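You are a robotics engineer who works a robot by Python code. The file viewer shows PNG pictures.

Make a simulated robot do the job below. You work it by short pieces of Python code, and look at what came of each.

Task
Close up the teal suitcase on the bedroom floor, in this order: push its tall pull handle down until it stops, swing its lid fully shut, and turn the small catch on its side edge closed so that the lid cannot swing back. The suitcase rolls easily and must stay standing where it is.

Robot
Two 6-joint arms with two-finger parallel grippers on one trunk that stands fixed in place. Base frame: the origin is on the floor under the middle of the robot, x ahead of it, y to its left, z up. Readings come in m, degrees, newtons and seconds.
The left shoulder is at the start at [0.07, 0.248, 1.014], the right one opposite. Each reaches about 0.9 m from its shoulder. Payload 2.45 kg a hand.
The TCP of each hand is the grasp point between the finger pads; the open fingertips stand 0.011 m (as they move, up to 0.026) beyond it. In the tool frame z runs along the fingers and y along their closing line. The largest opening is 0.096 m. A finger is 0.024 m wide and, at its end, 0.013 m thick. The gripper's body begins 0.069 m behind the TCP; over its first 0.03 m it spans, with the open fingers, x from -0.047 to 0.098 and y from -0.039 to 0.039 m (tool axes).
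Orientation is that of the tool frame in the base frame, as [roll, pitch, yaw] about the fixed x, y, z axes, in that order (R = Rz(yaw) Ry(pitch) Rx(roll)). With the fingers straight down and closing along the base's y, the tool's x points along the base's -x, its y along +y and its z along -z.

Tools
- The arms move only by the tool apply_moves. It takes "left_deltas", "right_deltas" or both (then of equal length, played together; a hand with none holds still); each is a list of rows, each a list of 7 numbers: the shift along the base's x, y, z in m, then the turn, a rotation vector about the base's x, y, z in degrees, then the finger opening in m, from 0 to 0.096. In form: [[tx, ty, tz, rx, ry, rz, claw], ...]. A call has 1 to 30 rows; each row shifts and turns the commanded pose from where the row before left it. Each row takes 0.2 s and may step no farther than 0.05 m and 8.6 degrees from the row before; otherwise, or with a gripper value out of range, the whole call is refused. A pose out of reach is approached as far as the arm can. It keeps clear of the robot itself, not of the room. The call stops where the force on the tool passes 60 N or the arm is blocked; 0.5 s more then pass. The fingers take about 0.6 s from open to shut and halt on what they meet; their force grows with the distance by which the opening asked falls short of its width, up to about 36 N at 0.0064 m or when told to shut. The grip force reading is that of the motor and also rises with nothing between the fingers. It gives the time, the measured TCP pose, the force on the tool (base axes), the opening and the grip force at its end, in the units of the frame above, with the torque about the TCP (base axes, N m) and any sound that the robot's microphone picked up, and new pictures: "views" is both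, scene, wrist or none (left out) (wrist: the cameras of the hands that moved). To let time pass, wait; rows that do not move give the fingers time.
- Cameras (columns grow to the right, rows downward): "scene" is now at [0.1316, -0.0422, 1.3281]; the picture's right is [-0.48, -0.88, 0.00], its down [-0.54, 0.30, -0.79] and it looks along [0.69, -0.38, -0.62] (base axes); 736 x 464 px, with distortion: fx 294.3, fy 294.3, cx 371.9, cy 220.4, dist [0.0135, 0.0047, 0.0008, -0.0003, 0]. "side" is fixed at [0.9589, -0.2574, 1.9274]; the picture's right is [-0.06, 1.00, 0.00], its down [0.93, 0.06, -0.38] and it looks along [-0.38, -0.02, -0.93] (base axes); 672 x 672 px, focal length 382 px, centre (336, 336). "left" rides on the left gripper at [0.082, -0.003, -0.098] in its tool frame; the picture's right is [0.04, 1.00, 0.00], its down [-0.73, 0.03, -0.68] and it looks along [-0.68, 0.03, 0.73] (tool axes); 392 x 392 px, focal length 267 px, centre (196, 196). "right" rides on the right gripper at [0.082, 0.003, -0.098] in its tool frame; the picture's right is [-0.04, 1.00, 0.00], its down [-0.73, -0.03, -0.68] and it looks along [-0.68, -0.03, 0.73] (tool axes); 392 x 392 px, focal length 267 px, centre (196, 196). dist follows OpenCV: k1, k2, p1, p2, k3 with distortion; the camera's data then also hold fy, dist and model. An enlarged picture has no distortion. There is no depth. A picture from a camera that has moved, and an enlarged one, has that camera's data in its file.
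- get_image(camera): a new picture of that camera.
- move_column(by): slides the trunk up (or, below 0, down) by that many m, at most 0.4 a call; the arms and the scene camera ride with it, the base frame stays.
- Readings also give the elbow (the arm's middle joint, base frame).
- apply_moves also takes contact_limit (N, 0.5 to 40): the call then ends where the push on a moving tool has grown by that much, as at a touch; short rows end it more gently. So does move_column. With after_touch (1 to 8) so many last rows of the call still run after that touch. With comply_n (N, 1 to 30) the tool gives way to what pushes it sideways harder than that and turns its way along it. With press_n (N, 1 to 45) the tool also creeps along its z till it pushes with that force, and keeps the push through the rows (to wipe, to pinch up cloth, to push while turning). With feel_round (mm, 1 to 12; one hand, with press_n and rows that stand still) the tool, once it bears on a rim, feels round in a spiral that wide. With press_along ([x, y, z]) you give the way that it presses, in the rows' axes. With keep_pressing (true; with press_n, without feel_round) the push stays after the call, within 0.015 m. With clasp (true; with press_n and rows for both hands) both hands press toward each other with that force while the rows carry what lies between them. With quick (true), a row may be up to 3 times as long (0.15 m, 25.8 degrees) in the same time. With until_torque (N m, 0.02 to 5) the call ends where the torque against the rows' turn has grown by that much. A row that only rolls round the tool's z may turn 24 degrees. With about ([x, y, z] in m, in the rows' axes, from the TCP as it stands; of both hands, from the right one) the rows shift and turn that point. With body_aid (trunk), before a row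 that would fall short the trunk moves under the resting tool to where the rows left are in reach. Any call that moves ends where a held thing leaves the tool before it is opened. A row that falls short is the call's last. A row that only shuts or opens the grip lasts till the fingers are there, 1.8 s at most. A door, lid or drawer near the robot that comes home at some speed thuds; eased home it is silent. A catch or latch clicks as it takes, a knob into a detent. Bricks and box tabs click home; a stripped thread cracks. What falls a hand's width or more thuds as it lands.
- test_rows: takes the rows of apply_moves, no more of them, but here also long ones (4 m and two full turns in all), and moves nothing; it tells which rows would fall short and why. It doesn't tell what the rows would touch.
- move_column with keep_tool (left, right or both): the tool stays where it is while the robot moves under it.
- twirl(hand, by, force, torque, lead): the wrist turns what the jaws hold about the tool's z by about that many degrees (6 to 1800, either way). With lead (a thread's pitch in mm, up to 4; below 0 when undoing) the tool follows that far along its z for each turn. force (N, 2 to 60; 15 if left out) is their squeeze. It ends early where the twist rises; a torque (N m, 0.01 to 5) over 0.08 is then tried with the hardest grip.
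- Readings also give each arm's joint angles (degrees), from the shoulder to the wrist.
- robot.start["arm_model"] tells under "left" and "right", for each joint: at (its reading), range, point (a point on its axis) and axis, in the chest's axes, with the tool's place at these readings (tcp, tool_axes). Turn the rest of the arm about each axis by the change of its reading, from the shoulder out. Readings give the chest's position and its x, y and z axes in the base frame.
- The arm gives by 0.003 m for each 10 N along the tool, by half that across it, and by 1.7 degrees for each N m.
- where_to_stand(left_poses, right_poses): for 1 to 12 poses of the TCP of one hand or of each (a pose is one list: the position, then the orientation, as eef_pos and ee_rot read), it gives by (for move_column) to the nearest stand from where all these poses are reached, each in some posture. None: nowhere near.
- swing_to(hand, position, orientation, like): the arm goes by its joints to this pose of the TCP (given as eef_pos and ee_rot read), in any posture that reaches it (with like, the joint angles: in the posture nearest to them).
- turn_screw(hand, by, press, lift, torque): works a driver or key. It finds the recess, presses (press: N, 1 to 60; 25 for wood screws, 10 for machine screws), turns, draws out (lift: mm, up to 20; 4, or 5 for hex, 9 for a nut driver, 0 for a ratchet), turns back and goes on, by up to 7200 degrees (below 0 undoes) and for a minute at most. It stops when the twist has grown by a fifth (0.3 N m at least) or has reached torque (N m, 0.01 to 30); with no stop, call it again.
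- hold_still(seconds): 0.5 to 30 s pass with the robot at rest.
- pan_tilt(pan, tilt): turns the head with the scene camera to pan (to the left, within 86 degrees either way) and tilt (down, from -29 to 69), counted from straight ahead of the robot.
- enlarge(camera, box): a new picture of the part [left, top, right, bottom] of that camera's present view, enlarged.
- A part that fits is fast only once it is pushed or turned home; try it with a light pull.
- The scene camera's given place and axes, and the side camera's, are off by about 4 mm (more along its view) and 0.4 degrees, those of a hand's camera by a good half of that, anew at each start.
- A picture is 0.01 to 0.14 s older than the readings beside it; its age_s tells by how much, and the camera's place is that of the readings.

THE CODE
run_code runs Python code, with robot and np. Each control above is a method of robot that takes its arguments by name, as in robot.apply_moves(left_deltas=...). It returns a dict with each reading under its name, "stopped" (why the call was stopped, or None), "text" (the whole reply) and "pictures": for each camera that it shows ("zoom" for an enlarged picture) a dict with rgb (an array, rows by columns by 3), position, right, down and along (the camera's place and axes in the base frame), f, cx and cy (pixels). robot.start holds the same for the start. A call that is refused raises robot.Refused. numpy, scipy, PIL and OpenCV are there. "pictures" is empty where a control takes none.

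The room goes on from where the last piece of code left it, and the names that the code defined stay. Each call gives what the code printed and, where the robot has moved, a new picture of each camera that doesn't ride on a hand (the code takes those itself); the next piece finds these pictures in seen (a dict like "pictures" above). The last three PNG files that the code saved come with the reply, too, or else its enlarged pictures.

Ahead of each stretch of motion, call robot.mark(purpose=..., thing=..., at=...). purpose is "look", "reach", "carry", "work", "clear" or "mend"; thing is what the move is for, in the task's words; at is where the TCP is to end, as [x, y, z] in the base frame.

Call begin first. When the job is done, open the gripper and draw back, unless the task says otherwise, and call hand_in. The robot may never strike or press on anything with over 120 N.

Request:
begin()

```text
The code runs in /workdir/runs/start0.
time: 0.0
left_eef_pos: [0.5647, 0.2488, 1.2653]
left_ee_rot: [180.0, -0.2, 180.0]
left_force: [-0.3, 0.4, 0.6]
left_wrist_torque: [-0.02, 0.02, 0.03]
left_grip_width: 0.0959
left_grip_force: 0.1
left_joint angles: [150.1, 0.0, 0.0, 37.0, 0.0, -112.9, 0.0]
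left_elbow: [0.2858, 0.2454, 1.3237]
right_eef_pos: [0.5645, -0.2485, 1.1888]
right_ee_rot: [-180.0, -0.1, -179.9]
right_force: [-0.7, 0.7, -1.2]
right_wrist_torque: [0.0, 0.0, 0.04]
right_grip_width: 0.0959
right_grip_force: 0.0
right_joint angles: [156.2, 0.0, 0.0, 62.1, 0.0, -93.8, 0.0]
right_elbow: [0.2509, -0.249, 1.3467]
trunk travel left (down, up): [-0.499, 0.341]
chest position: [0.0031, -0.0008, 1.0143]
chest axes: [[1.0, 0.0, -0.0037], [0.0, 1.0, 0.0], [0.0037, 0.0, 1.0]]
head pan, tilt: [-28.9, 37.9]
at 0 s; pictures: scene, side
```

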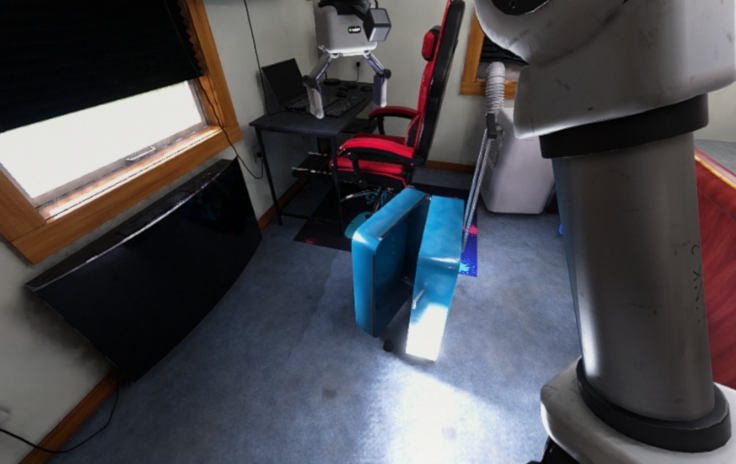

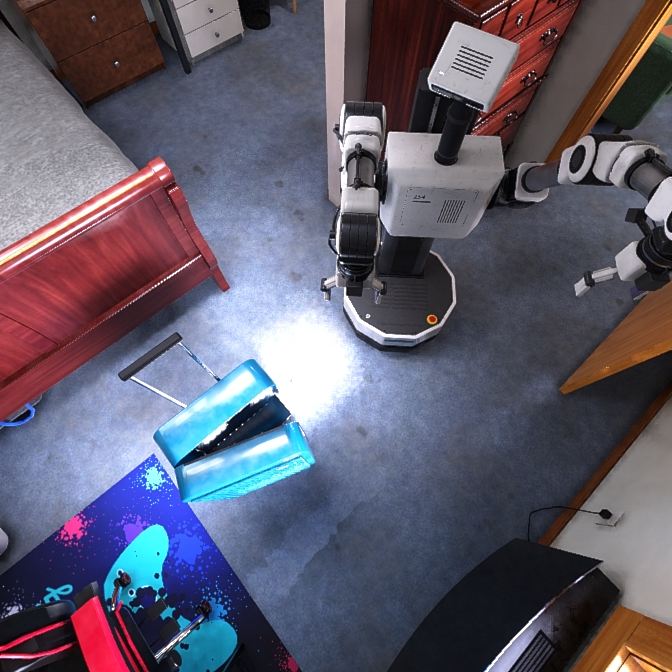

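```python
print(robot.start.keys())
print(robot.start['arm_model'])
for k,v in robot.start['pictures'].items():
    print(k,{a:b for a,b in v.items() if a!='rgb'})
z1=robot.enlarge(camera='scene',box=[330,170,510,370])
z2=robot.enlarge(camera='side',box=[110,310,330,530])
z3=robot.enlarge(camera='scene',box=[420,40,560,240])
print(z1['text'])
```

```text
dict_keys(['stopped', 'text', 'time', 'left_eef_pos', 'left_ee_rot', 'left_force', 'left_wrist_torque', 'left_grip_width', 'left_grip_force', 'left_joint angles', 'left_elbow', 'right_eef_pos', 'right_ee_rot', 'right_force', 'right_wrist_torque', 'right_grip_width', 'right_grip_force', 'right_joint angles', 'right_elbow', 'trunk travel left (down, up)', 'chest position', 'chest axes', 'head pan, tilt', 'pictures', 'arm_model'])
{'left': {'at': [150.06, 0.0, 0.0, 37.02, 0.0, -112.88, 0.0], 'range': [[-66.0, 170.0], [-23.0, 147.0], [0.0, 0.0], [2.0, 144.0], [-164.0, 164.0], [-115.0, 115.0], [-172.0, 172.0]], 'point': [[0.0662, 0.1759, 0.0005], [0.0662, 0.2482, 0.0005], [0.1221, 0.2482, 0.0984], [0.2794, 0.2483, 0.3115], [0.3587, 0.2483, 0.3793], [0.5531, 0.2483, 0.4628], [0.5535, 0.2483, 0.4078]], 'axis': [[0.0, -1.0, 0.0], [-0.8684, 0.0, 0.4958], [0.0, 0.0, 0.0], [0.0, 1.0, -0.0001], [-0.9188, -0.0001, -0.3948], [0.0001, -1.0, 0.0], [-0.0065, 0.0, 1.0]], 'slides': [False, False, False, False, False, False, False], 'tcp': [0.5545, 0.2483, 0.2562], 'tool_axes': [[-1.0, 0.0, -0.0065], [0.0, 1.0, 0.0], [0.0065, 0.0, -1.0]]}, 'right': {'at': [156.15, 0.0, 0.0, 62.12, -0.02, -93.81, 0.0], 'range': [[-66.0, 170.0], [-23.0, 147.0], [0.0, 0.0], [2.0, 144.0], [-164.0, 164.0], [-115.0, 115.0], [-172.0, 172.0]], 'point': [[0.0662, -0.1759, 0.0005], [0.0662, -0.2482, 0.0005], [0.1114, -0.2482, 0.1038], [0.2453, -0.2482, 0.3323], [0.3423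, -0.2482, 0.3706], [0.5533, -0.2482, 0.3863], [0.5537, -0.2483, 0.3313]], 'axis': [[0.0, -1.0, 0.0], [0.9161, 0.0, -0.4009], [0.0, 0.0, 0.0], [0.0, 1.0, 0.0], [0.9973, 0.0, 0.074], [-0.0001, -1.0, 0.0004], [0.0075, -0.0004, -1.0]], 'slides': [False, False, False, False, False, False, False], 'tcp': [0.5549, -0.2483, 0.1797], 'tool_axes': [[-1.0, 0.0001, -0.0075], [0.0001, 1.0, -0.0004], [0.0075, -0.0004, -1.0]]}}
scene {'position': array([ 0.1316, -0.0422,  1.3281]), 'right': array([-0.4829, -0.8757,  0.0018]), 'down': array([-0.5406,  0.2965, -0.7873]), 'along': array([ 0.6889, -0.3811, -0.6166]), 'f': 294.3, 'cx': 371.9, 'cy': 220.4, 'fy': 294.3, 'dist': array([ 0.0135,  0.0047,  0.0008, -0.0003,  0.    ]), 'model': 'radial', 'age_s': 0.032}
right {'position': array([ 0.4815, -0.2448,  1.2875]), 'right': array([ 0.0405,  0.9992, -0.0011]), 'down': array([ 0.7338, -0.0289,  0.6788]), 'along': array([ 0.6782, -0.0284, -0.7344]), 'f': 266.7, 'cx': 196.0, 'cy': 196.0, 'age_s': 0.014}
left {'position': array([0.4838, 0.2464, 1.3633]), 'right': array([-4.100e-02,  9.992e-01, -4.000e-04]), 'down': array([0.735 , 0.0304, 0.6774]), 'along': array([ 0.6769,  0.0275, -0.7356]), 'f': 266.7, 'cx': 196.0, 'cy': 196.0, 'age_s': 0.031}
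side {'position': array([ 0.9589, -0.2574,  1.9274]), 'right': array([-0.0599,  0.9982,  0.    ]), 'down': array([ 0.925 ,  0.0555, -0.3758]), 'along': array([-0.3751, -0.0225, -0.9267]), 'f': 382.1, 'cx': 336.0, 'cy': 336.0, 'age_s': 0.04}
2.31 times; it has an f, cx and cy of its own
at 0 s; pictures: 002_zoom.png, 003_zoom.png, 004_zoom.png
```

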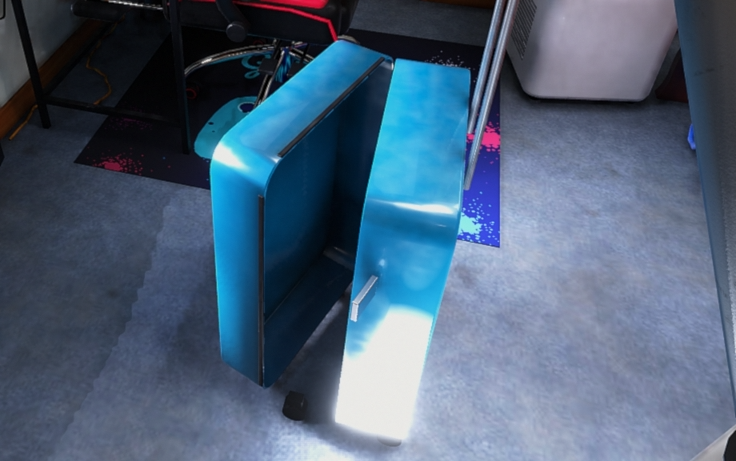

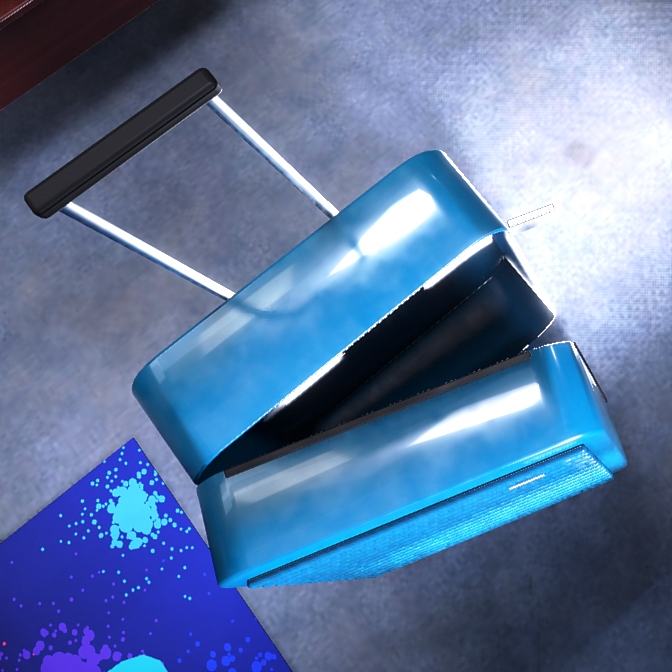

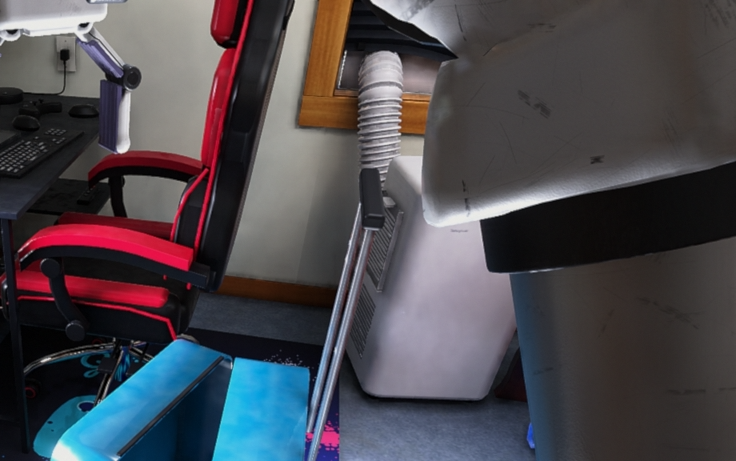

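```python
import cv2
from PIL import Image
from scipy.spatial.transform import Rotation as Rot
def Z(r): return r['pictures']['zoom']
def ray(p,u,v):
    if 'dist' in p and p.get('dist') is not None and np.any(np.array(p['dist'])!=0):
        K=np.array([[p['f'],0,p['cx']],[0,p.get('fy',p['f']),p['cy']],[0,0,1]])
        x,y=cv2.undistortPoints(np.array([[[u,v]]],float),K,np.array(p['dist'],float)).ravel()
    else:
        x=(u-p['cx'])/p['f']; y=(v-p['cy'])/p.get('fy',p['f'])
    d=np.array(p['along'])+x*np.array(p['right'])+y*np.array(p['down'])
    return np.array(p['position']),d/np.linalg.norm(d)
def tri(*obs):
    A=np.zeros((3,3));b=np.zeros(3);R=[]
    for p,u,v in obs:
        o,d=ray(p,u,v);M=np.eye(3)-np.outer(d,d);A+=M;b+=M@o;R.append((o,M))
    X=np.linalg.solve(A,b)
    return X,[round(float(np.linalg.norm(M@(X-o))),4) for o,M in R]
def onz(p,u,v,z):
    o,d=ray(p,u,v);return o+d*(z-o[2])/d[2]
def proj(p,X):
    X=np.array(X,float)-p['position'];x=X@p['right'];y=X@p['down'];z=X@p['along']
    x=x/z;y=y/z
    if 'dist' in p and p.get('dist') is not None:
        k1,k2,p1,p2,k3=p['dist'];r2=x*x+y*y;f=1+k1*r2+k2*r2**2+k3*r2**3
        x,y=x*f+2*p1*x*y+p2*(r2+2*x*x),y*f+p1*(r2+2*y*y)+2*p2*x*y
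    return np.array([p['cx']+p['f']*x,p['cy']+p.get('fy',p['f'])*y])
np.set_printoptions(precision=4,suppress=True)
A1,A2,A3=Z(z1),Z(z2),Z(z3)
B1=Z(robot.enlarge(camera='scene',box=[385,270,450,320]))
B2=Z(robot.enlarge(camera='side',box=[250,355,320,425]))
B3=Z(robot.enlarge(camera='scene',box=[460,100,525,150]))
print({a:b for a,b in B1.items() if a!='rgb'})
```

```text
{'position': array([ 0.1316, -0.0422,  1.3281]), 'right': array([-0.4829, -0.8757,  0.0018]), 'down': array([-0.5406,  0.2965, -0.7873]), 'along': array([ 0.6889, -0.3811, -0.6166]), 'f': 2720.3, 'cx': -52.8, 'cy': -457.8, 'age_s': 0.032}
at 0 s; pictures: 005_zoom.png, 006_zoom.png, 007_zoom.png
```

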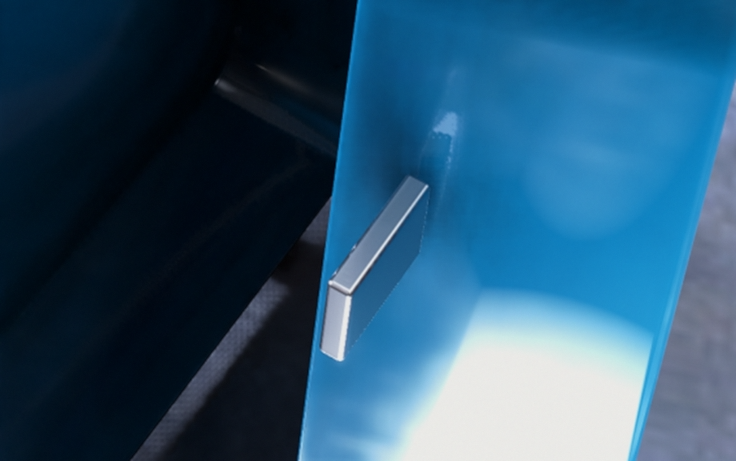

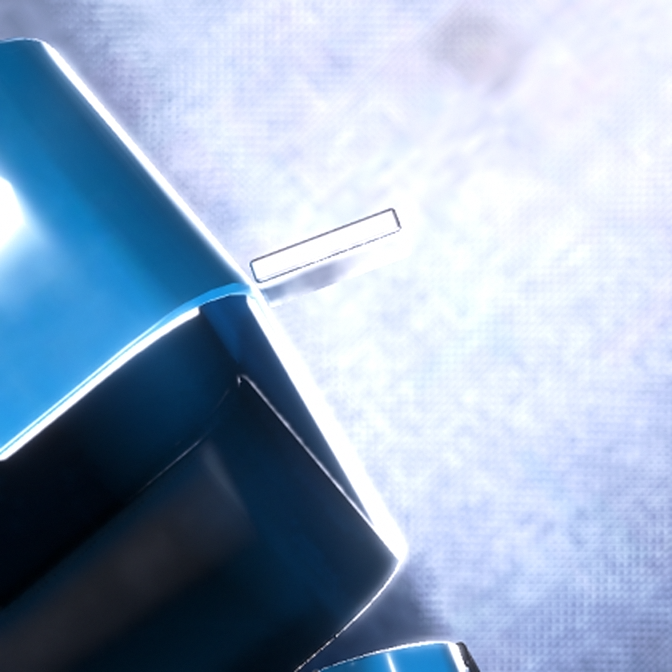

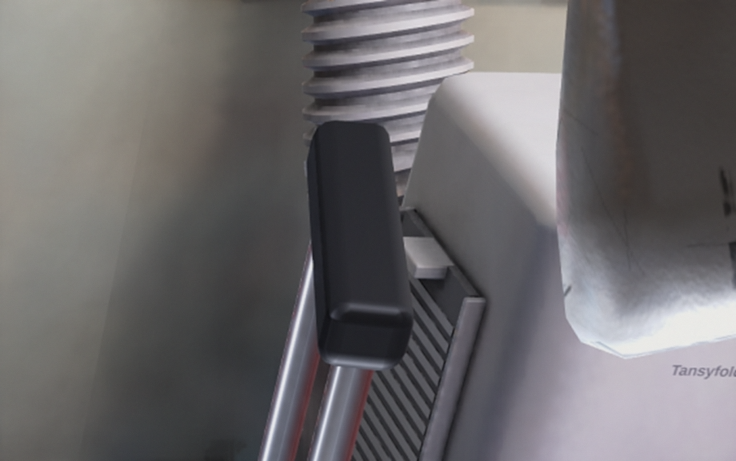

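```python
print('catch tip top',tri((B1,341,287),(B2,397,219)))
print('catch root top',tri((B1,419,181),(B2,256,271)))
print('handle near top',tri((B3,368,310),(A2,205,76)))
print('handle far top',tri((B3,351,124),(A2,31,201)))
print('hinge top',tri((A1,394,59),(A2,198,483)))
print('body far back top',tri((A1,470,68),(A2,133,385)))
print('lid far outer top',tri((A1,342,40),(A2,220,585)))
print('body near rim top',tri((A1,367,200),(A2,497,231)))
print('body near back top',tri((A1,461,210),(A2,432,151)))
print('lid near rim top',tri((A1,272,172),(A2,568,343)))
print('lid near outer top',tri((A1,212,155),(A2,610,470)))
print('body near rim bottom',tri((A1,336,420),(A2,555,318)))
C1=Z(robot.enlarge(camera='scene',box=[345,215,425,350]))
C2=Z(robot.enlarge(camera='side',box=[260,405,330,475]))
C3=Z(robot.enlarge(camera='scene',box=[360,310,450,370]))
```

```text
catch tip top (array([ 0.577 , -0.4471,  0.5408]), [0.0011, 0.0011])
catch root top (array([ 0.6013, -0.4992,  0.5406]), [0.0015, 0.0015])
handle near top (array([ 0.6236, -0.6734,  1.0383]), [0.0049, 0.0049])
handle far top (array([ 0.7372, -0.7861,  1.0395]), [0.0051, 0.0051])
hinge top (array([ 0.9239, -0.7698,  0.6443]), [0.003, 0.003])
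body far back top (array([ 0.8291, -0.8609,  0.6502]), [0.0003, 0.0003])
lid far outer top (array([ 1.0195, -0.723 ,  0.6477]), [0.0053, 0.0053])
body near rim top (array([ 0.6402, -0.4935,  0.6628]), [0.0022, 0.0022])
body near back top (array([ 0.5546, -0.5776,  0.6781]), [0.005, 0.005])
lid near rim top (array([ 0.7562, -0.4063,  0.6589]), [0.0056, 0.0056])
lid near outer top (array([ 0.8781, -0.3598,  0.6158]), [0.0127, 0.0127])
body near rim bottom (array([ 0.6317, -0.4893,  0.0937]), [0.0001, 0.0001])
at 0 s; pictures: 008_zoom.png, 009_zoom.png, 010_zoom.png
```

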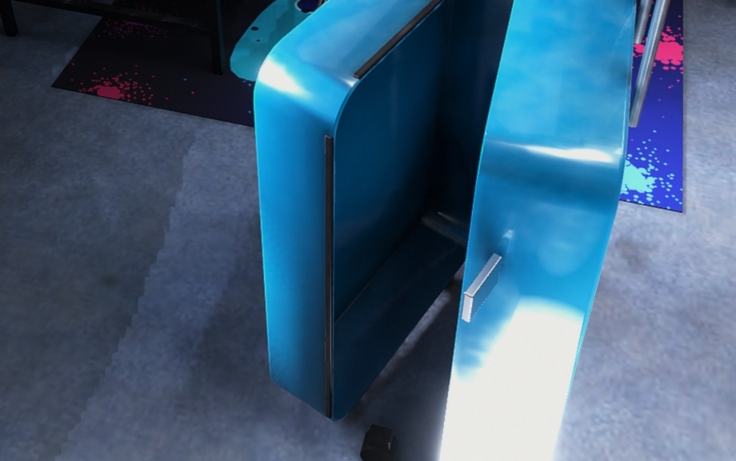

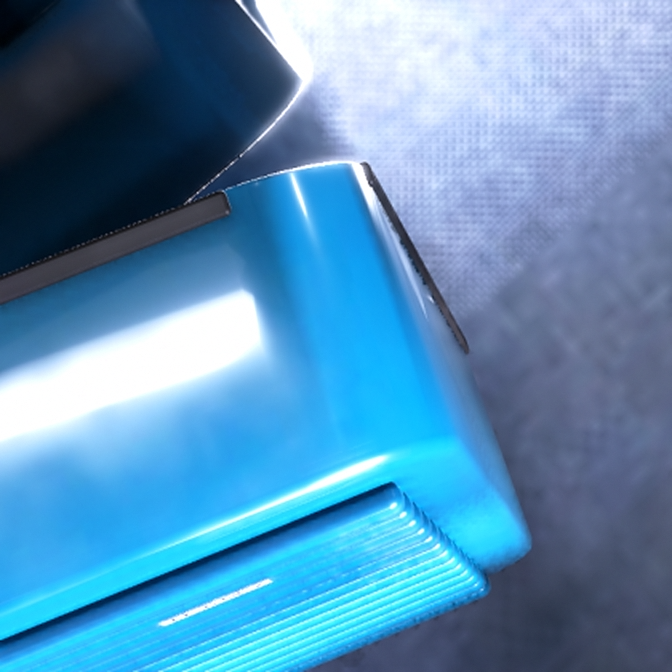

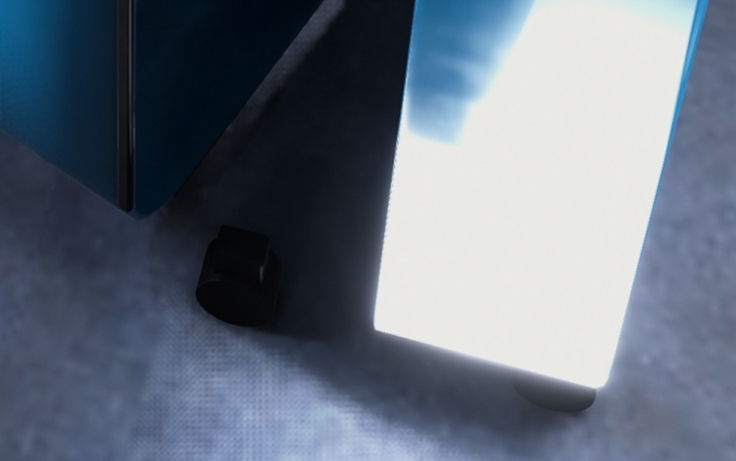

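```python
r=robot.get_image(camera='right'); W0=r['pictures']['right']
Image.fromarray(W0['rgb']).resize((784,784),Image.LANCZOS).save('w0.png')
D1=Z(robot.enlarge(camera='side',box=[145,415,235,505]))
Image.fromarray(D1['rgb']).save('d1.png')
D2=Z(robot.enlarge(camera='scene',box=[385,175,485,240]))
Image.fromarray(D2['rgb']).save('d2.png')
```

```text
at 0 s; pictures: w0.png, d1.png, d2.png
```

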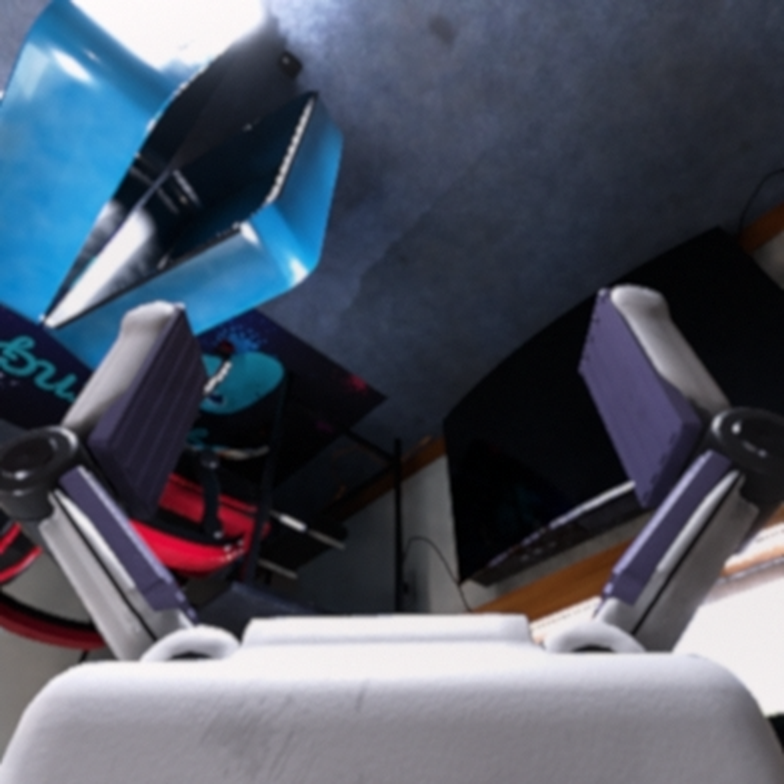

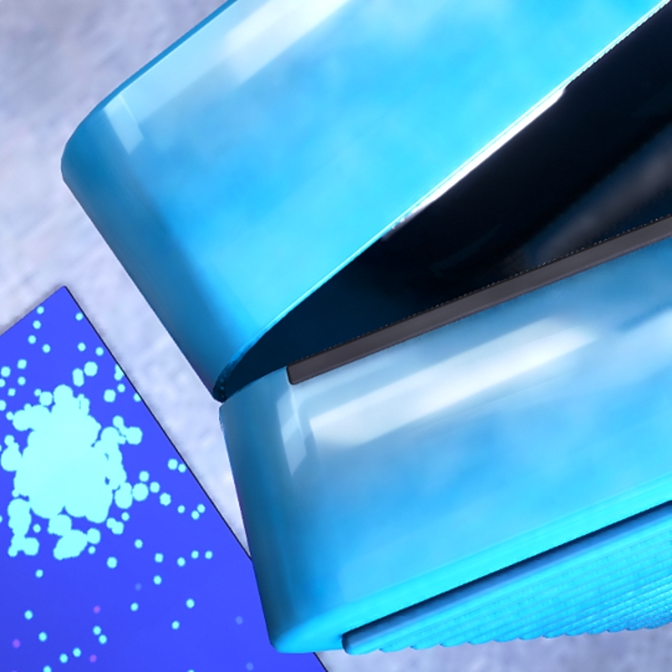

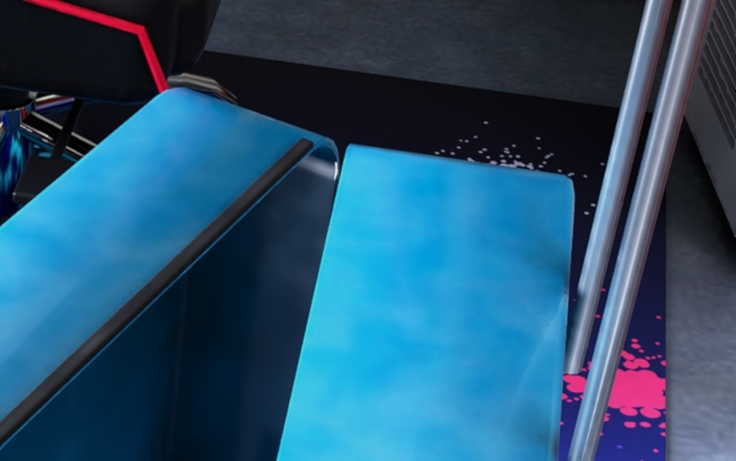

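```python
print('zip top near',tri((C1,357,74),(C2,228,202)))
print('zip top far',tri((D2,308,141),(D1,290,375)))
print('zip side top',tri((C1,329,138),(C2,368,172)))
print('zip side bottom',tri((C1,328,416),(C2,465,346)))
print('rod near bottom',ray(C1,633,126))
def rr(W,z0,z1,rc,n=6):
    P=[]
    for cx,cz,a0 in [(W-rc,z1-rc,0),(rc,z1-rc,90),(rc,z0+rc,180),(W-rc,z0+rc,270)]:
        for a in np.linspace(a0,a0+90,n): P.append((cx+rc*np.cos(np.radians(a)),cz+rc*np.sin(np.radians(a))))
    return P+[P[0]]
def az(a): return np.array([np.cos(np.radians(a)),np.sin(np.radians(a)),0])
EZ=np.array([0,0,1.])
def model(H,ab,al,W=0.415,z0=0.06,z1=0.675,rc=0.045,tb=0.128,tl=0.118):
    H=np.array([H[0],H[1],0]);L=[]
    for a,ts in [(ab,(0,-tb)),(al,(0,tl))]:
        for t in ts: L.append([H+az(a)*s+az(a-90)*t+EZ*z for s,z in rr(W,z0,z1,rc)])
    return L
def overlay(p,L,name,s=1):
    im=cv2.resize(np.ascontiguousarray(p['rgb']),None,fx=s,fy=s,interpolation=cv2.INTER_CUBIC)
    for l in L:
        pts=np.array([proj(p,X)*s for X in l])
        cv2.polylines(im,[(pts*16).astype(np.int32)],False,(255,255,0),1,cv2.LINE_AA,4)
    Image.fromarray(im).save(name)
L=model((0.926,-0.775),135.5,114.3)
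overlay(A1,L,'o1.png',1.5);overlay(A2,L,'o2.png',1.5);overlay(W0,L,'o3.png',2.5)
```

```text
zip top near (array([ 0.7745, -0.4376,  0.6679]), [0.0009, 0.0009])
zip top far (array([ 0.9143, -0.7354,  0.6641]), [0.0031, 0.0031])
zip side top (array([ 0.754 , -0.3958,  0.6171]), [0.0019, 0.0019])
zip side bottom (array([ 0.7536, -0.3963,  0.1094]), [0.0011, 0.0011])
rod near bottom (array([ 0.1316, -0.0422,  1.3281]), array([ 0.4591, -0.5883, -0.6657]))
at 0 s; pictures: o1.png, o2.png, o3.png
```

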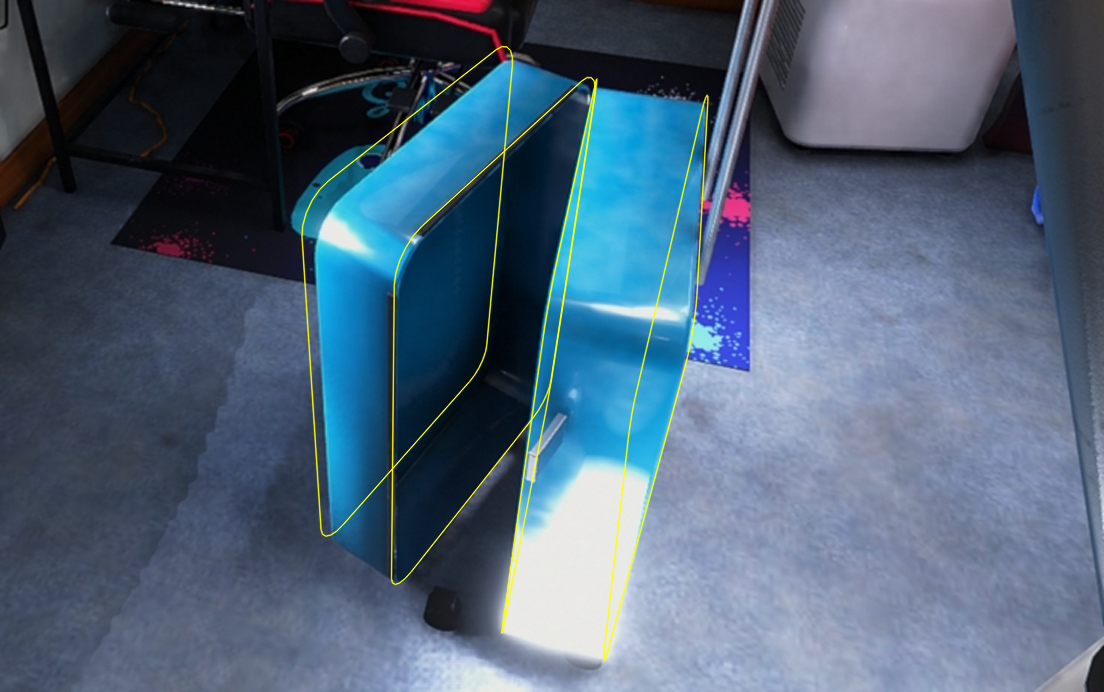

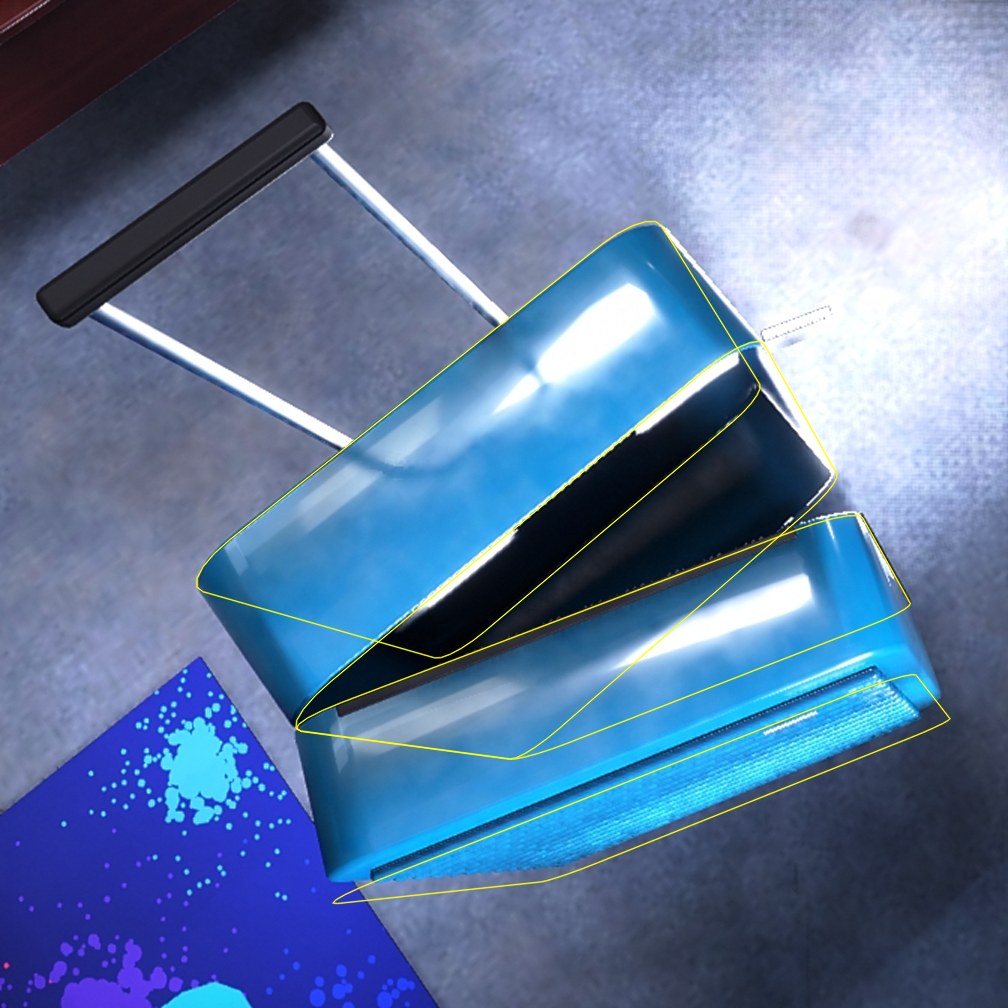

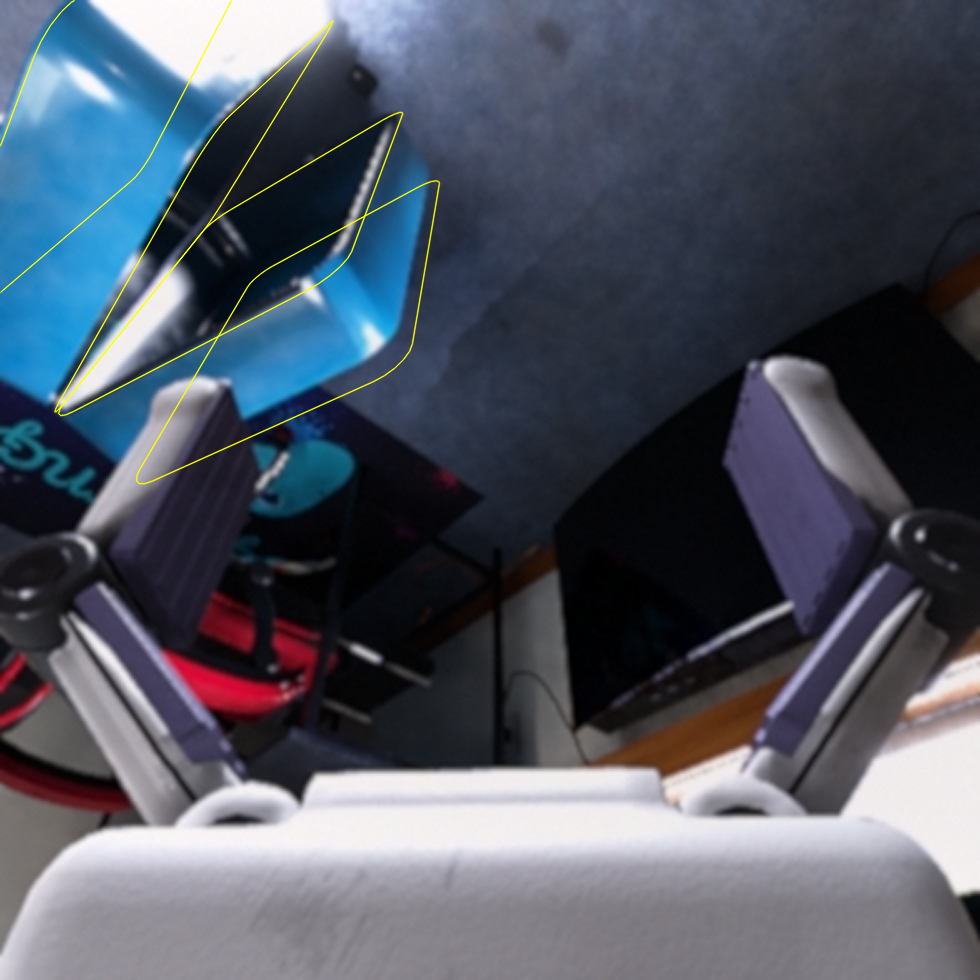

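```python
from scipy.optimize import least_squares
H=np.array([0.927,-0.777,0]);AB=135.5;AL=114.6;WW=0.416;TL=0.103;TB=0.128;ZT=0.664
L=model(H,AB,AL,W=WW,z1=ZT,tl=TL)
overlay(A1,L,'o1.png',1.5);overlay(A2,L,'o2.png',1.5)
AM=robot.start['arm_model']
def fk(hand,q,cz=1.0143):
    m=AM[hand];R=np.eye(3);t=np.zeros(3);pts=[]
    for i in range(7):
        p=np.array(m['point'][i]);a=np.array(m['axis'][i]);pts.append(R@p+t)
        if np.linalg.norm(a)==0: continue
        Ri=Rot.from_rotvec(a/np.linalg.norm(a)*np.radians(q[i]-m['at'][i])).as_matrix()
        t=t+R@(p-Ri@p);R=R@Ri
    c=np.array([0.004,0,cz-0.004])
    return R@np.array(m['tcp'])+t+c,R@np.array(m['tool_axes']).T,np.array(pts)+c
def ik(hand,P,Rm,q0,cz=1.0143):
    idx=[0,1,3,4,5,6];rg=np.array(AM[hand]['range'])[idx]
    def full(x):
        q=np.zeros(7);q[idx]=x;return q
    def f(x):
        p,R,_=fk(hand,full(x),cz)
        return np.r_[p-P,0.2*Rot.from_matrix(R@Rm.T).as_rotvec()]
    s=least_squares(f,np.clip(np.array(q0,float)[idx],rg[:,0]+1e-3,rg[:,1]-1e-3),bounds=(rg[:,0],rg[:,1]))
    return full(s.x),np.linalg.norm(s.fun)
def ori(azim,tilt,roll=0):
    # fingers lean by tilt from straight down toward azim; roll 0: camera below/behind
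    z=az(azim)*np.sin(np.radians(tilt))-EZ*np.cos(np.radians(tilt))
    y=az(azim+90);x=np.cross(y,z)
    return np.c_[x,y,z]@Rot.from_euler('z',roll,degrees=True).as_matrix()
q0=robot.start['right_joint angles']
print(fk('right',q0)[:2])
HC=np.array([0.680,-0.730,1.039])
for tilt in (40,50,60,70):
  for roll in (0,90,-90,180):
    q,e=ik('right',HC,ori(-44.5,tilt,roll),q0);print(tilt,roll,q.round(0),round(e,4))
```

```text
(array([ 0.5588, -0.2482,  1.1905]), array([[-1.    ,  0.0001,  0.0089],
       [ 0.0001,  1.    , -0.0001],
       [-0.0089, -0.0001, -1.    ]]))
40 0 [130.  37.   0.  37. -36. -49.  21.] 0.0
40 90 [130.  37.   0.  37. -36. -49. 111.] 0.0
40 -90 [130.  37.   0.  37. -36. -49. -69.] 0.0
40 180 [ 130.   37.    0.   37.  -36.  -49. -159.] 0.0
50 0 [138.  39.   0.  54. -60. -35.  41.] 0.0
50 90 [138.  39.   0.  54. -60. -35. 131.] 0.0
50 -90 [138.  39.   0.  54. -60. -35. -49.] 0.0
50 180 [ 138.   39.    0.   54.  -60.  -35. -139.] 0.0
60 0 [142.  42.   0.  65. -92. -28.  70.] 0.0
60 90 [142.  42.   0.  65. -92. -28. 160.] 0.0
60 -90 [142.  42.   0.  65. -92. -28. -20.] 0.0
60 180 [ 142.   42.    0.   65.  -92.  -28. -110.] 0.0
70 0 [ 143.   44.    0.   72. -127.  -29.  102.] 0.0
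70 90 [ 142.   43.    0.   67. -107.  -26.  172.] 0.0198
70 -90 [ 143.   44.    0.   72. -127.  -29.   12.] 0.0
70 180 [ 143.   44.    0.   72. -127.  -29.  -78.] 0.0
at 0 s; pictures: o1.png, o2.png
```

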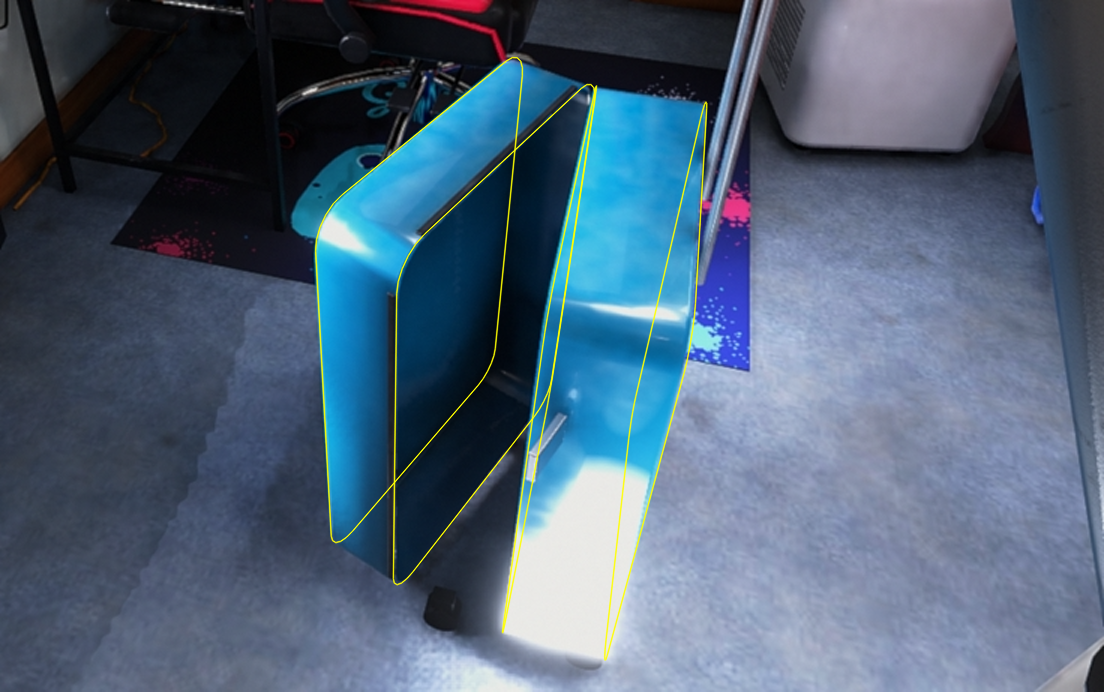

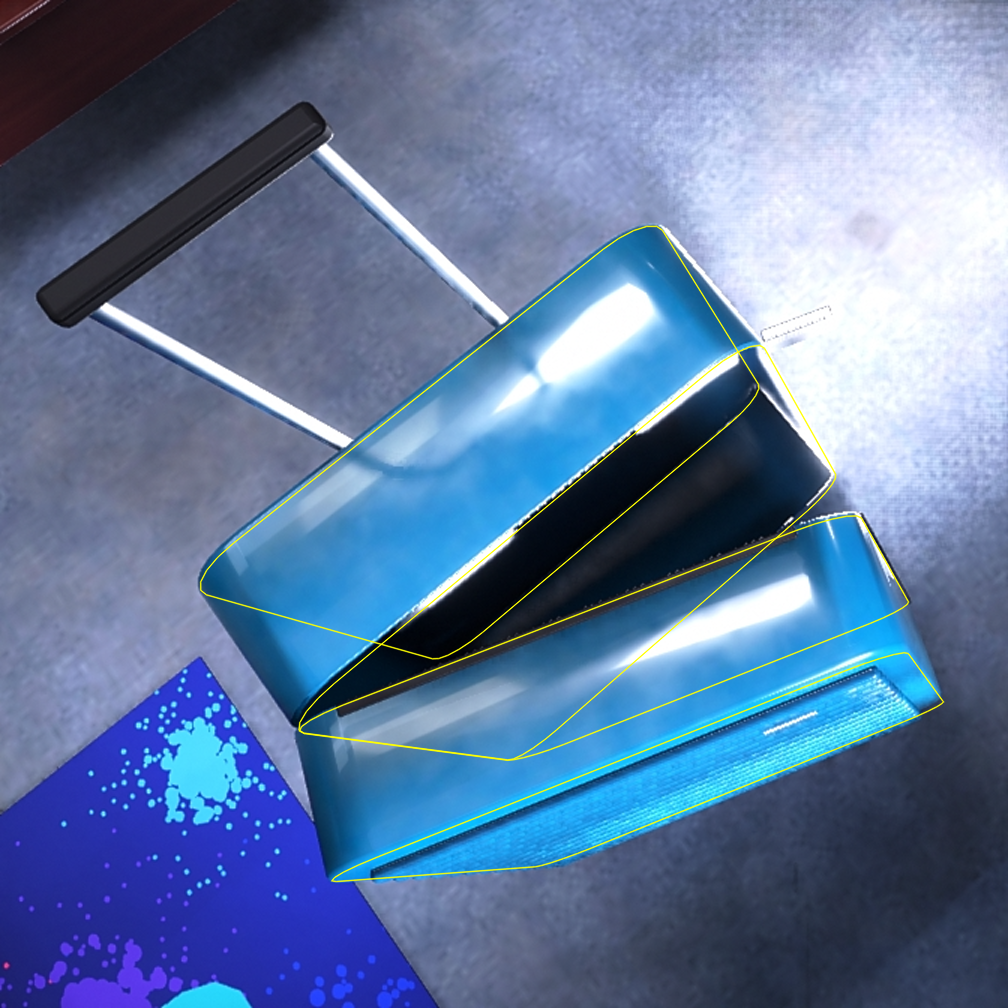

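```python
S=robot.start
def pose(r,hand='right'):
    return np.array(r[hand+'_eef_pos']),Rot.from_euler('xyz',r[hand+'_ee_rot'],degrees=True).as_matrix()
def rows_from(poses,grips):
    out=[]
    for (p0,R0),(p1,R1),g in zip(poses[:-1],poses[1:],grips):
        out.append([*map(float,p1-p0),*map(float,np.degrees(Rot.from_matrix(R1@R0.T).as_rotvec())),float(g)])
    return out
def ease(n):
    w=np.minimum(np.minimum(np.arange(n)+1,n-np.arange(n))/3,1.0);return np.r_[0,np.cumsum(w)/w.sum()]
def line(p0,R0,p1,R1,n):
    rv=Rot.from_matrix(R1@R0.T).as_rotvec()
    return [(p0+(p1-p0)*s,Rot.from_rotvec(rv*s).as_matrix()@R0) for s in ease(n)]
def show(r,hand='right'):
    print('stopped',r['stopped'],'t',r['time'])
    for k in ('eef_pos','ee_rot','force','wrist_torque','grip_width','joint angles'): print(' ',k,r[hand+'_'+k])
    print('  chest',r['chest position'],[l for l in r['text'].split('\n') if 'sound' in l.lower() or 'heard' in l.lower()])
RH=ori(-44.5,42)
PH=HC-0.0085*az(-44.5)+EZ*0.05
p0,R0=pose(S)
path=line(p0,R0,PH,RH,13)
rows=rows_from(path,np.r_[np.linspace(0.085,0,8),np.zeros(5)])
print(np.abs(np.array(rows)).max(0))
print(robot.test_rows(right_deltas=rows)['text'])
q=q0
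for p,R in path:
    q,e=ik('right',p,R,q);print(q.round(0),round(e,4),fk('right',q)[2][3])
def lidpt(a,s,t,z): return H+az(a)*s+az(a-90)*t+EZ*z
for azm in (-45,-50,-55):
  for tilt in (70,80,90):
    qq,e=ik('right',lidpt(AL,WW-0.005,TL+0.03,0.58),ori(azm,tilt),q,0.66);print('lid',azm,tilt,qq.round(0),round(e,4))
for tilt in (60,70,80,90):
    qq,e=ik('right',np.array([0.55,-0.46,0.52]),ori(-45,tilt),q,0.66);print('catch',tilt,qq.round(0),round(e,4))
for nm,X in (('back wheel',onz(C3,556,385,0.02)),('front wheel',onz(C3,238,290,0.02)),('handle',HC)):
    print(nm,X,(X-H)@az(AB),(X-H)@az(AB-90))
```

```text
[0.0099 0.0432 0.0091 1.4819 3.6312 3.8668 0.085 ]
every row is in reach
[155.   0.   0.  60.  -0. -95.  -0.] 0.0 [ 0.2574 -0.2484  1.3381]
[155.   1.   0.  61.  -2. -93.   1.] 0.0 [ 0.2557 -0.2569  1.3389]
[155.   4.   0.  63.  -5. -89.   2.] 0.0 [ 0.2528 -0.2742  1.3396]
[156.   8.   0.  65. -10. -84.   4.] 0.0 [ 0.2497 -0.3003  1.3383]
[156.  12.   0.  66. -16. -79.   7.] 0.0 [ 0.2479 -0.3261  1.3341]
[155.  16.   0.  66. -21. -75.  10.] 0.0 [ 0.2475 -0.3511  1.3273]
[155.  20.   0.  65. -26. -71.  13.] 0.0 [ 0.2485 -0.3749  1.3179]
[153.  23.   0.  64. -31. -67.  16.] 0.0 [ 0.2512 -0.3969  1.3063]
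[152.  27.   0.  61. -35. -63.  18.] 0.0 [ 0.2559 -0.4168  1.2923]
[149.  30.   0.  58. -39. -60.  20.] 0.0 [ 0.2631 -0.4342  1.2761]
[146.  32.   0.  53. -41. -57.  22.] 0.0 [ 0.2734 -0.4488  1.2571]
[141.  34.   0.  46. -41. -54.  22.] 0.0 [ 0.2879 -0.4604  1.2338]
[137.  36.   0.  40. -39. -53.  21.] 0.0 [ 0.3008 -0.4664  1.2142]
[134.  36.   0.  36. -38. -52.  21.] 0.0 [ 0.3086 -0.4688  1.2022]
lid -45 70 [106.  -3.   0.  38. -82. -45. 100.] 0.0
lid -45 80 [105.  -4.   0.  41. -99. -48. 116.] 0.0
lid -45 90 [ 101.   -4.    0.   40. -112.  -55.  126.] 0.0
lid -50 70 [101.  -4.   0.  26. -75. -52.  93.] 0.0
lid -50 80 [100.  -5.   0.  30. -91. -53. 108.] 0.0
lid -50 90 [  97.   -5.    0.   29. -104.  -58.  117.] 0.0
lid -55 70 [ 94.  -5.   0.  10. -70. -58.  85.] 0.006
lid -55 80 [ 91.  -5.   0.  10. -84. -59.  95.] 0.0034
lid -55 90 [ 88.  -6.   0.  10. -97. -60. 104.] 0.0045
catch 60 [ 141.   24.    0.  127. -140.  -61.  155.] 0.0
catch 70 [ 136.   21.    0.  129. -146.  -74.  164.] 0.0
catch 80 [ 130.   19.    0.  129. -149.  -87.  170.] 0.0
catch 90 [ 124.   19.    0.  127. -152.  -99.  172.] 0.0046
back wheel [ 0.5807 -0.5868  0.02  ] 0.3802841179313685 -0.10706746833628998
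front wheel [ 0.7192 -0.455   0.02  ] 0.37394372191251735 0.0839914195804211
handle [ 0.68  -0.73   1.039] 0.20911559636317584 -0.1396018171718166
at 0 s; pictures: scene, side
```

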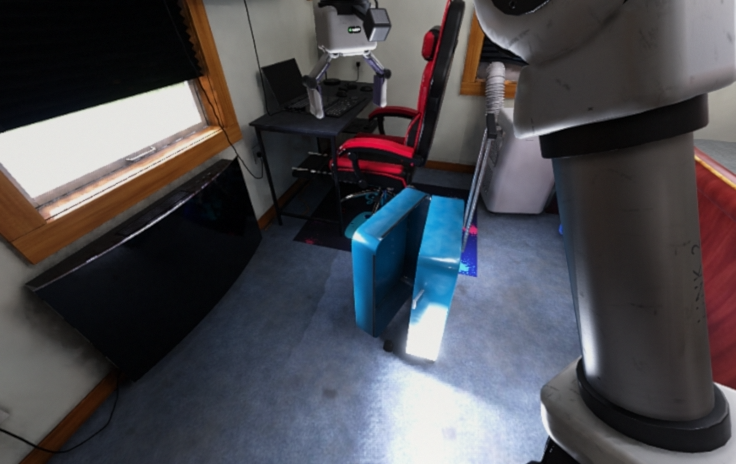

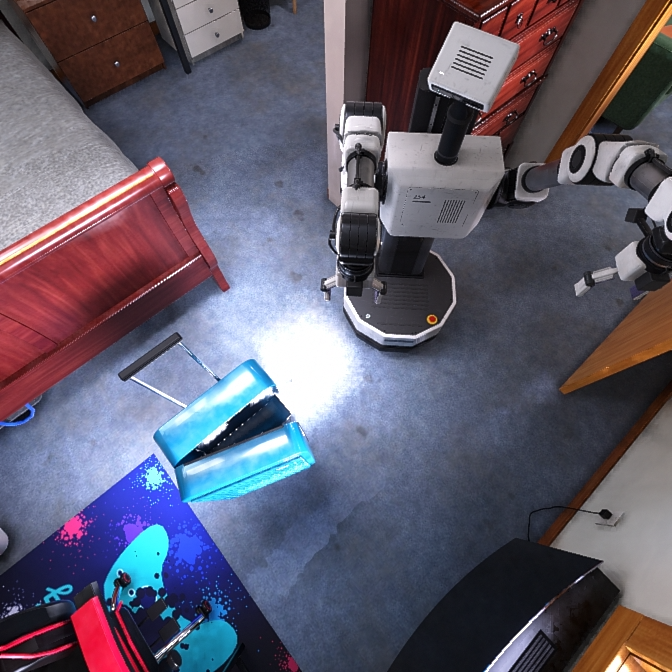

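```python
robot.mark(purpose='reach',thing='pull handle',at=PH.tolist())
r=robot.apply_moves(right_deltas=rows,views='wrist');show(r)
W1=r['pictures']['right']
def box(c,a,b,cc):
    P=lambda i,j,k:c+i*a+j*b+k*cc
    return [[P(-1,-1,k),P(1,-1,k),P(1,1,k),P(-1,1,k),P(-1,-1,k)] for k in(-1,1)]+[[P(i,j,-1),P(i,j,1)] for i in(-1,1) for j in(-1,1)]
HB=box(HC-EZ*0.011,az(AB)*0.083,az(AB-90)*0.013,EZ*0.011)
overlay(W1,HB,'w1.png',2.5)
E=Z(robot.enlarge(camera='side',box=[100,290,220,410]));overlay(E,HB,'e.png',1)
```

```text
stopped None t 3.8
  eef_pos [0.6702, -0.7224, 1.0888]
  ee_rot [-179.9, 42.2, 135.7]
  force [-0.1, 0.2, 0.8]
  wrist_torque [0.03, 0.02, -0.02]
  grip_width 0.0
  joint angles [138.4, 36.7, 0.0, 42.2, -42.4, -50.0, 23.9]
  chest [0.0041, -0.0008, 1.0132] []
at 4 s; pictures: scene, side, w1.png, e.png
```

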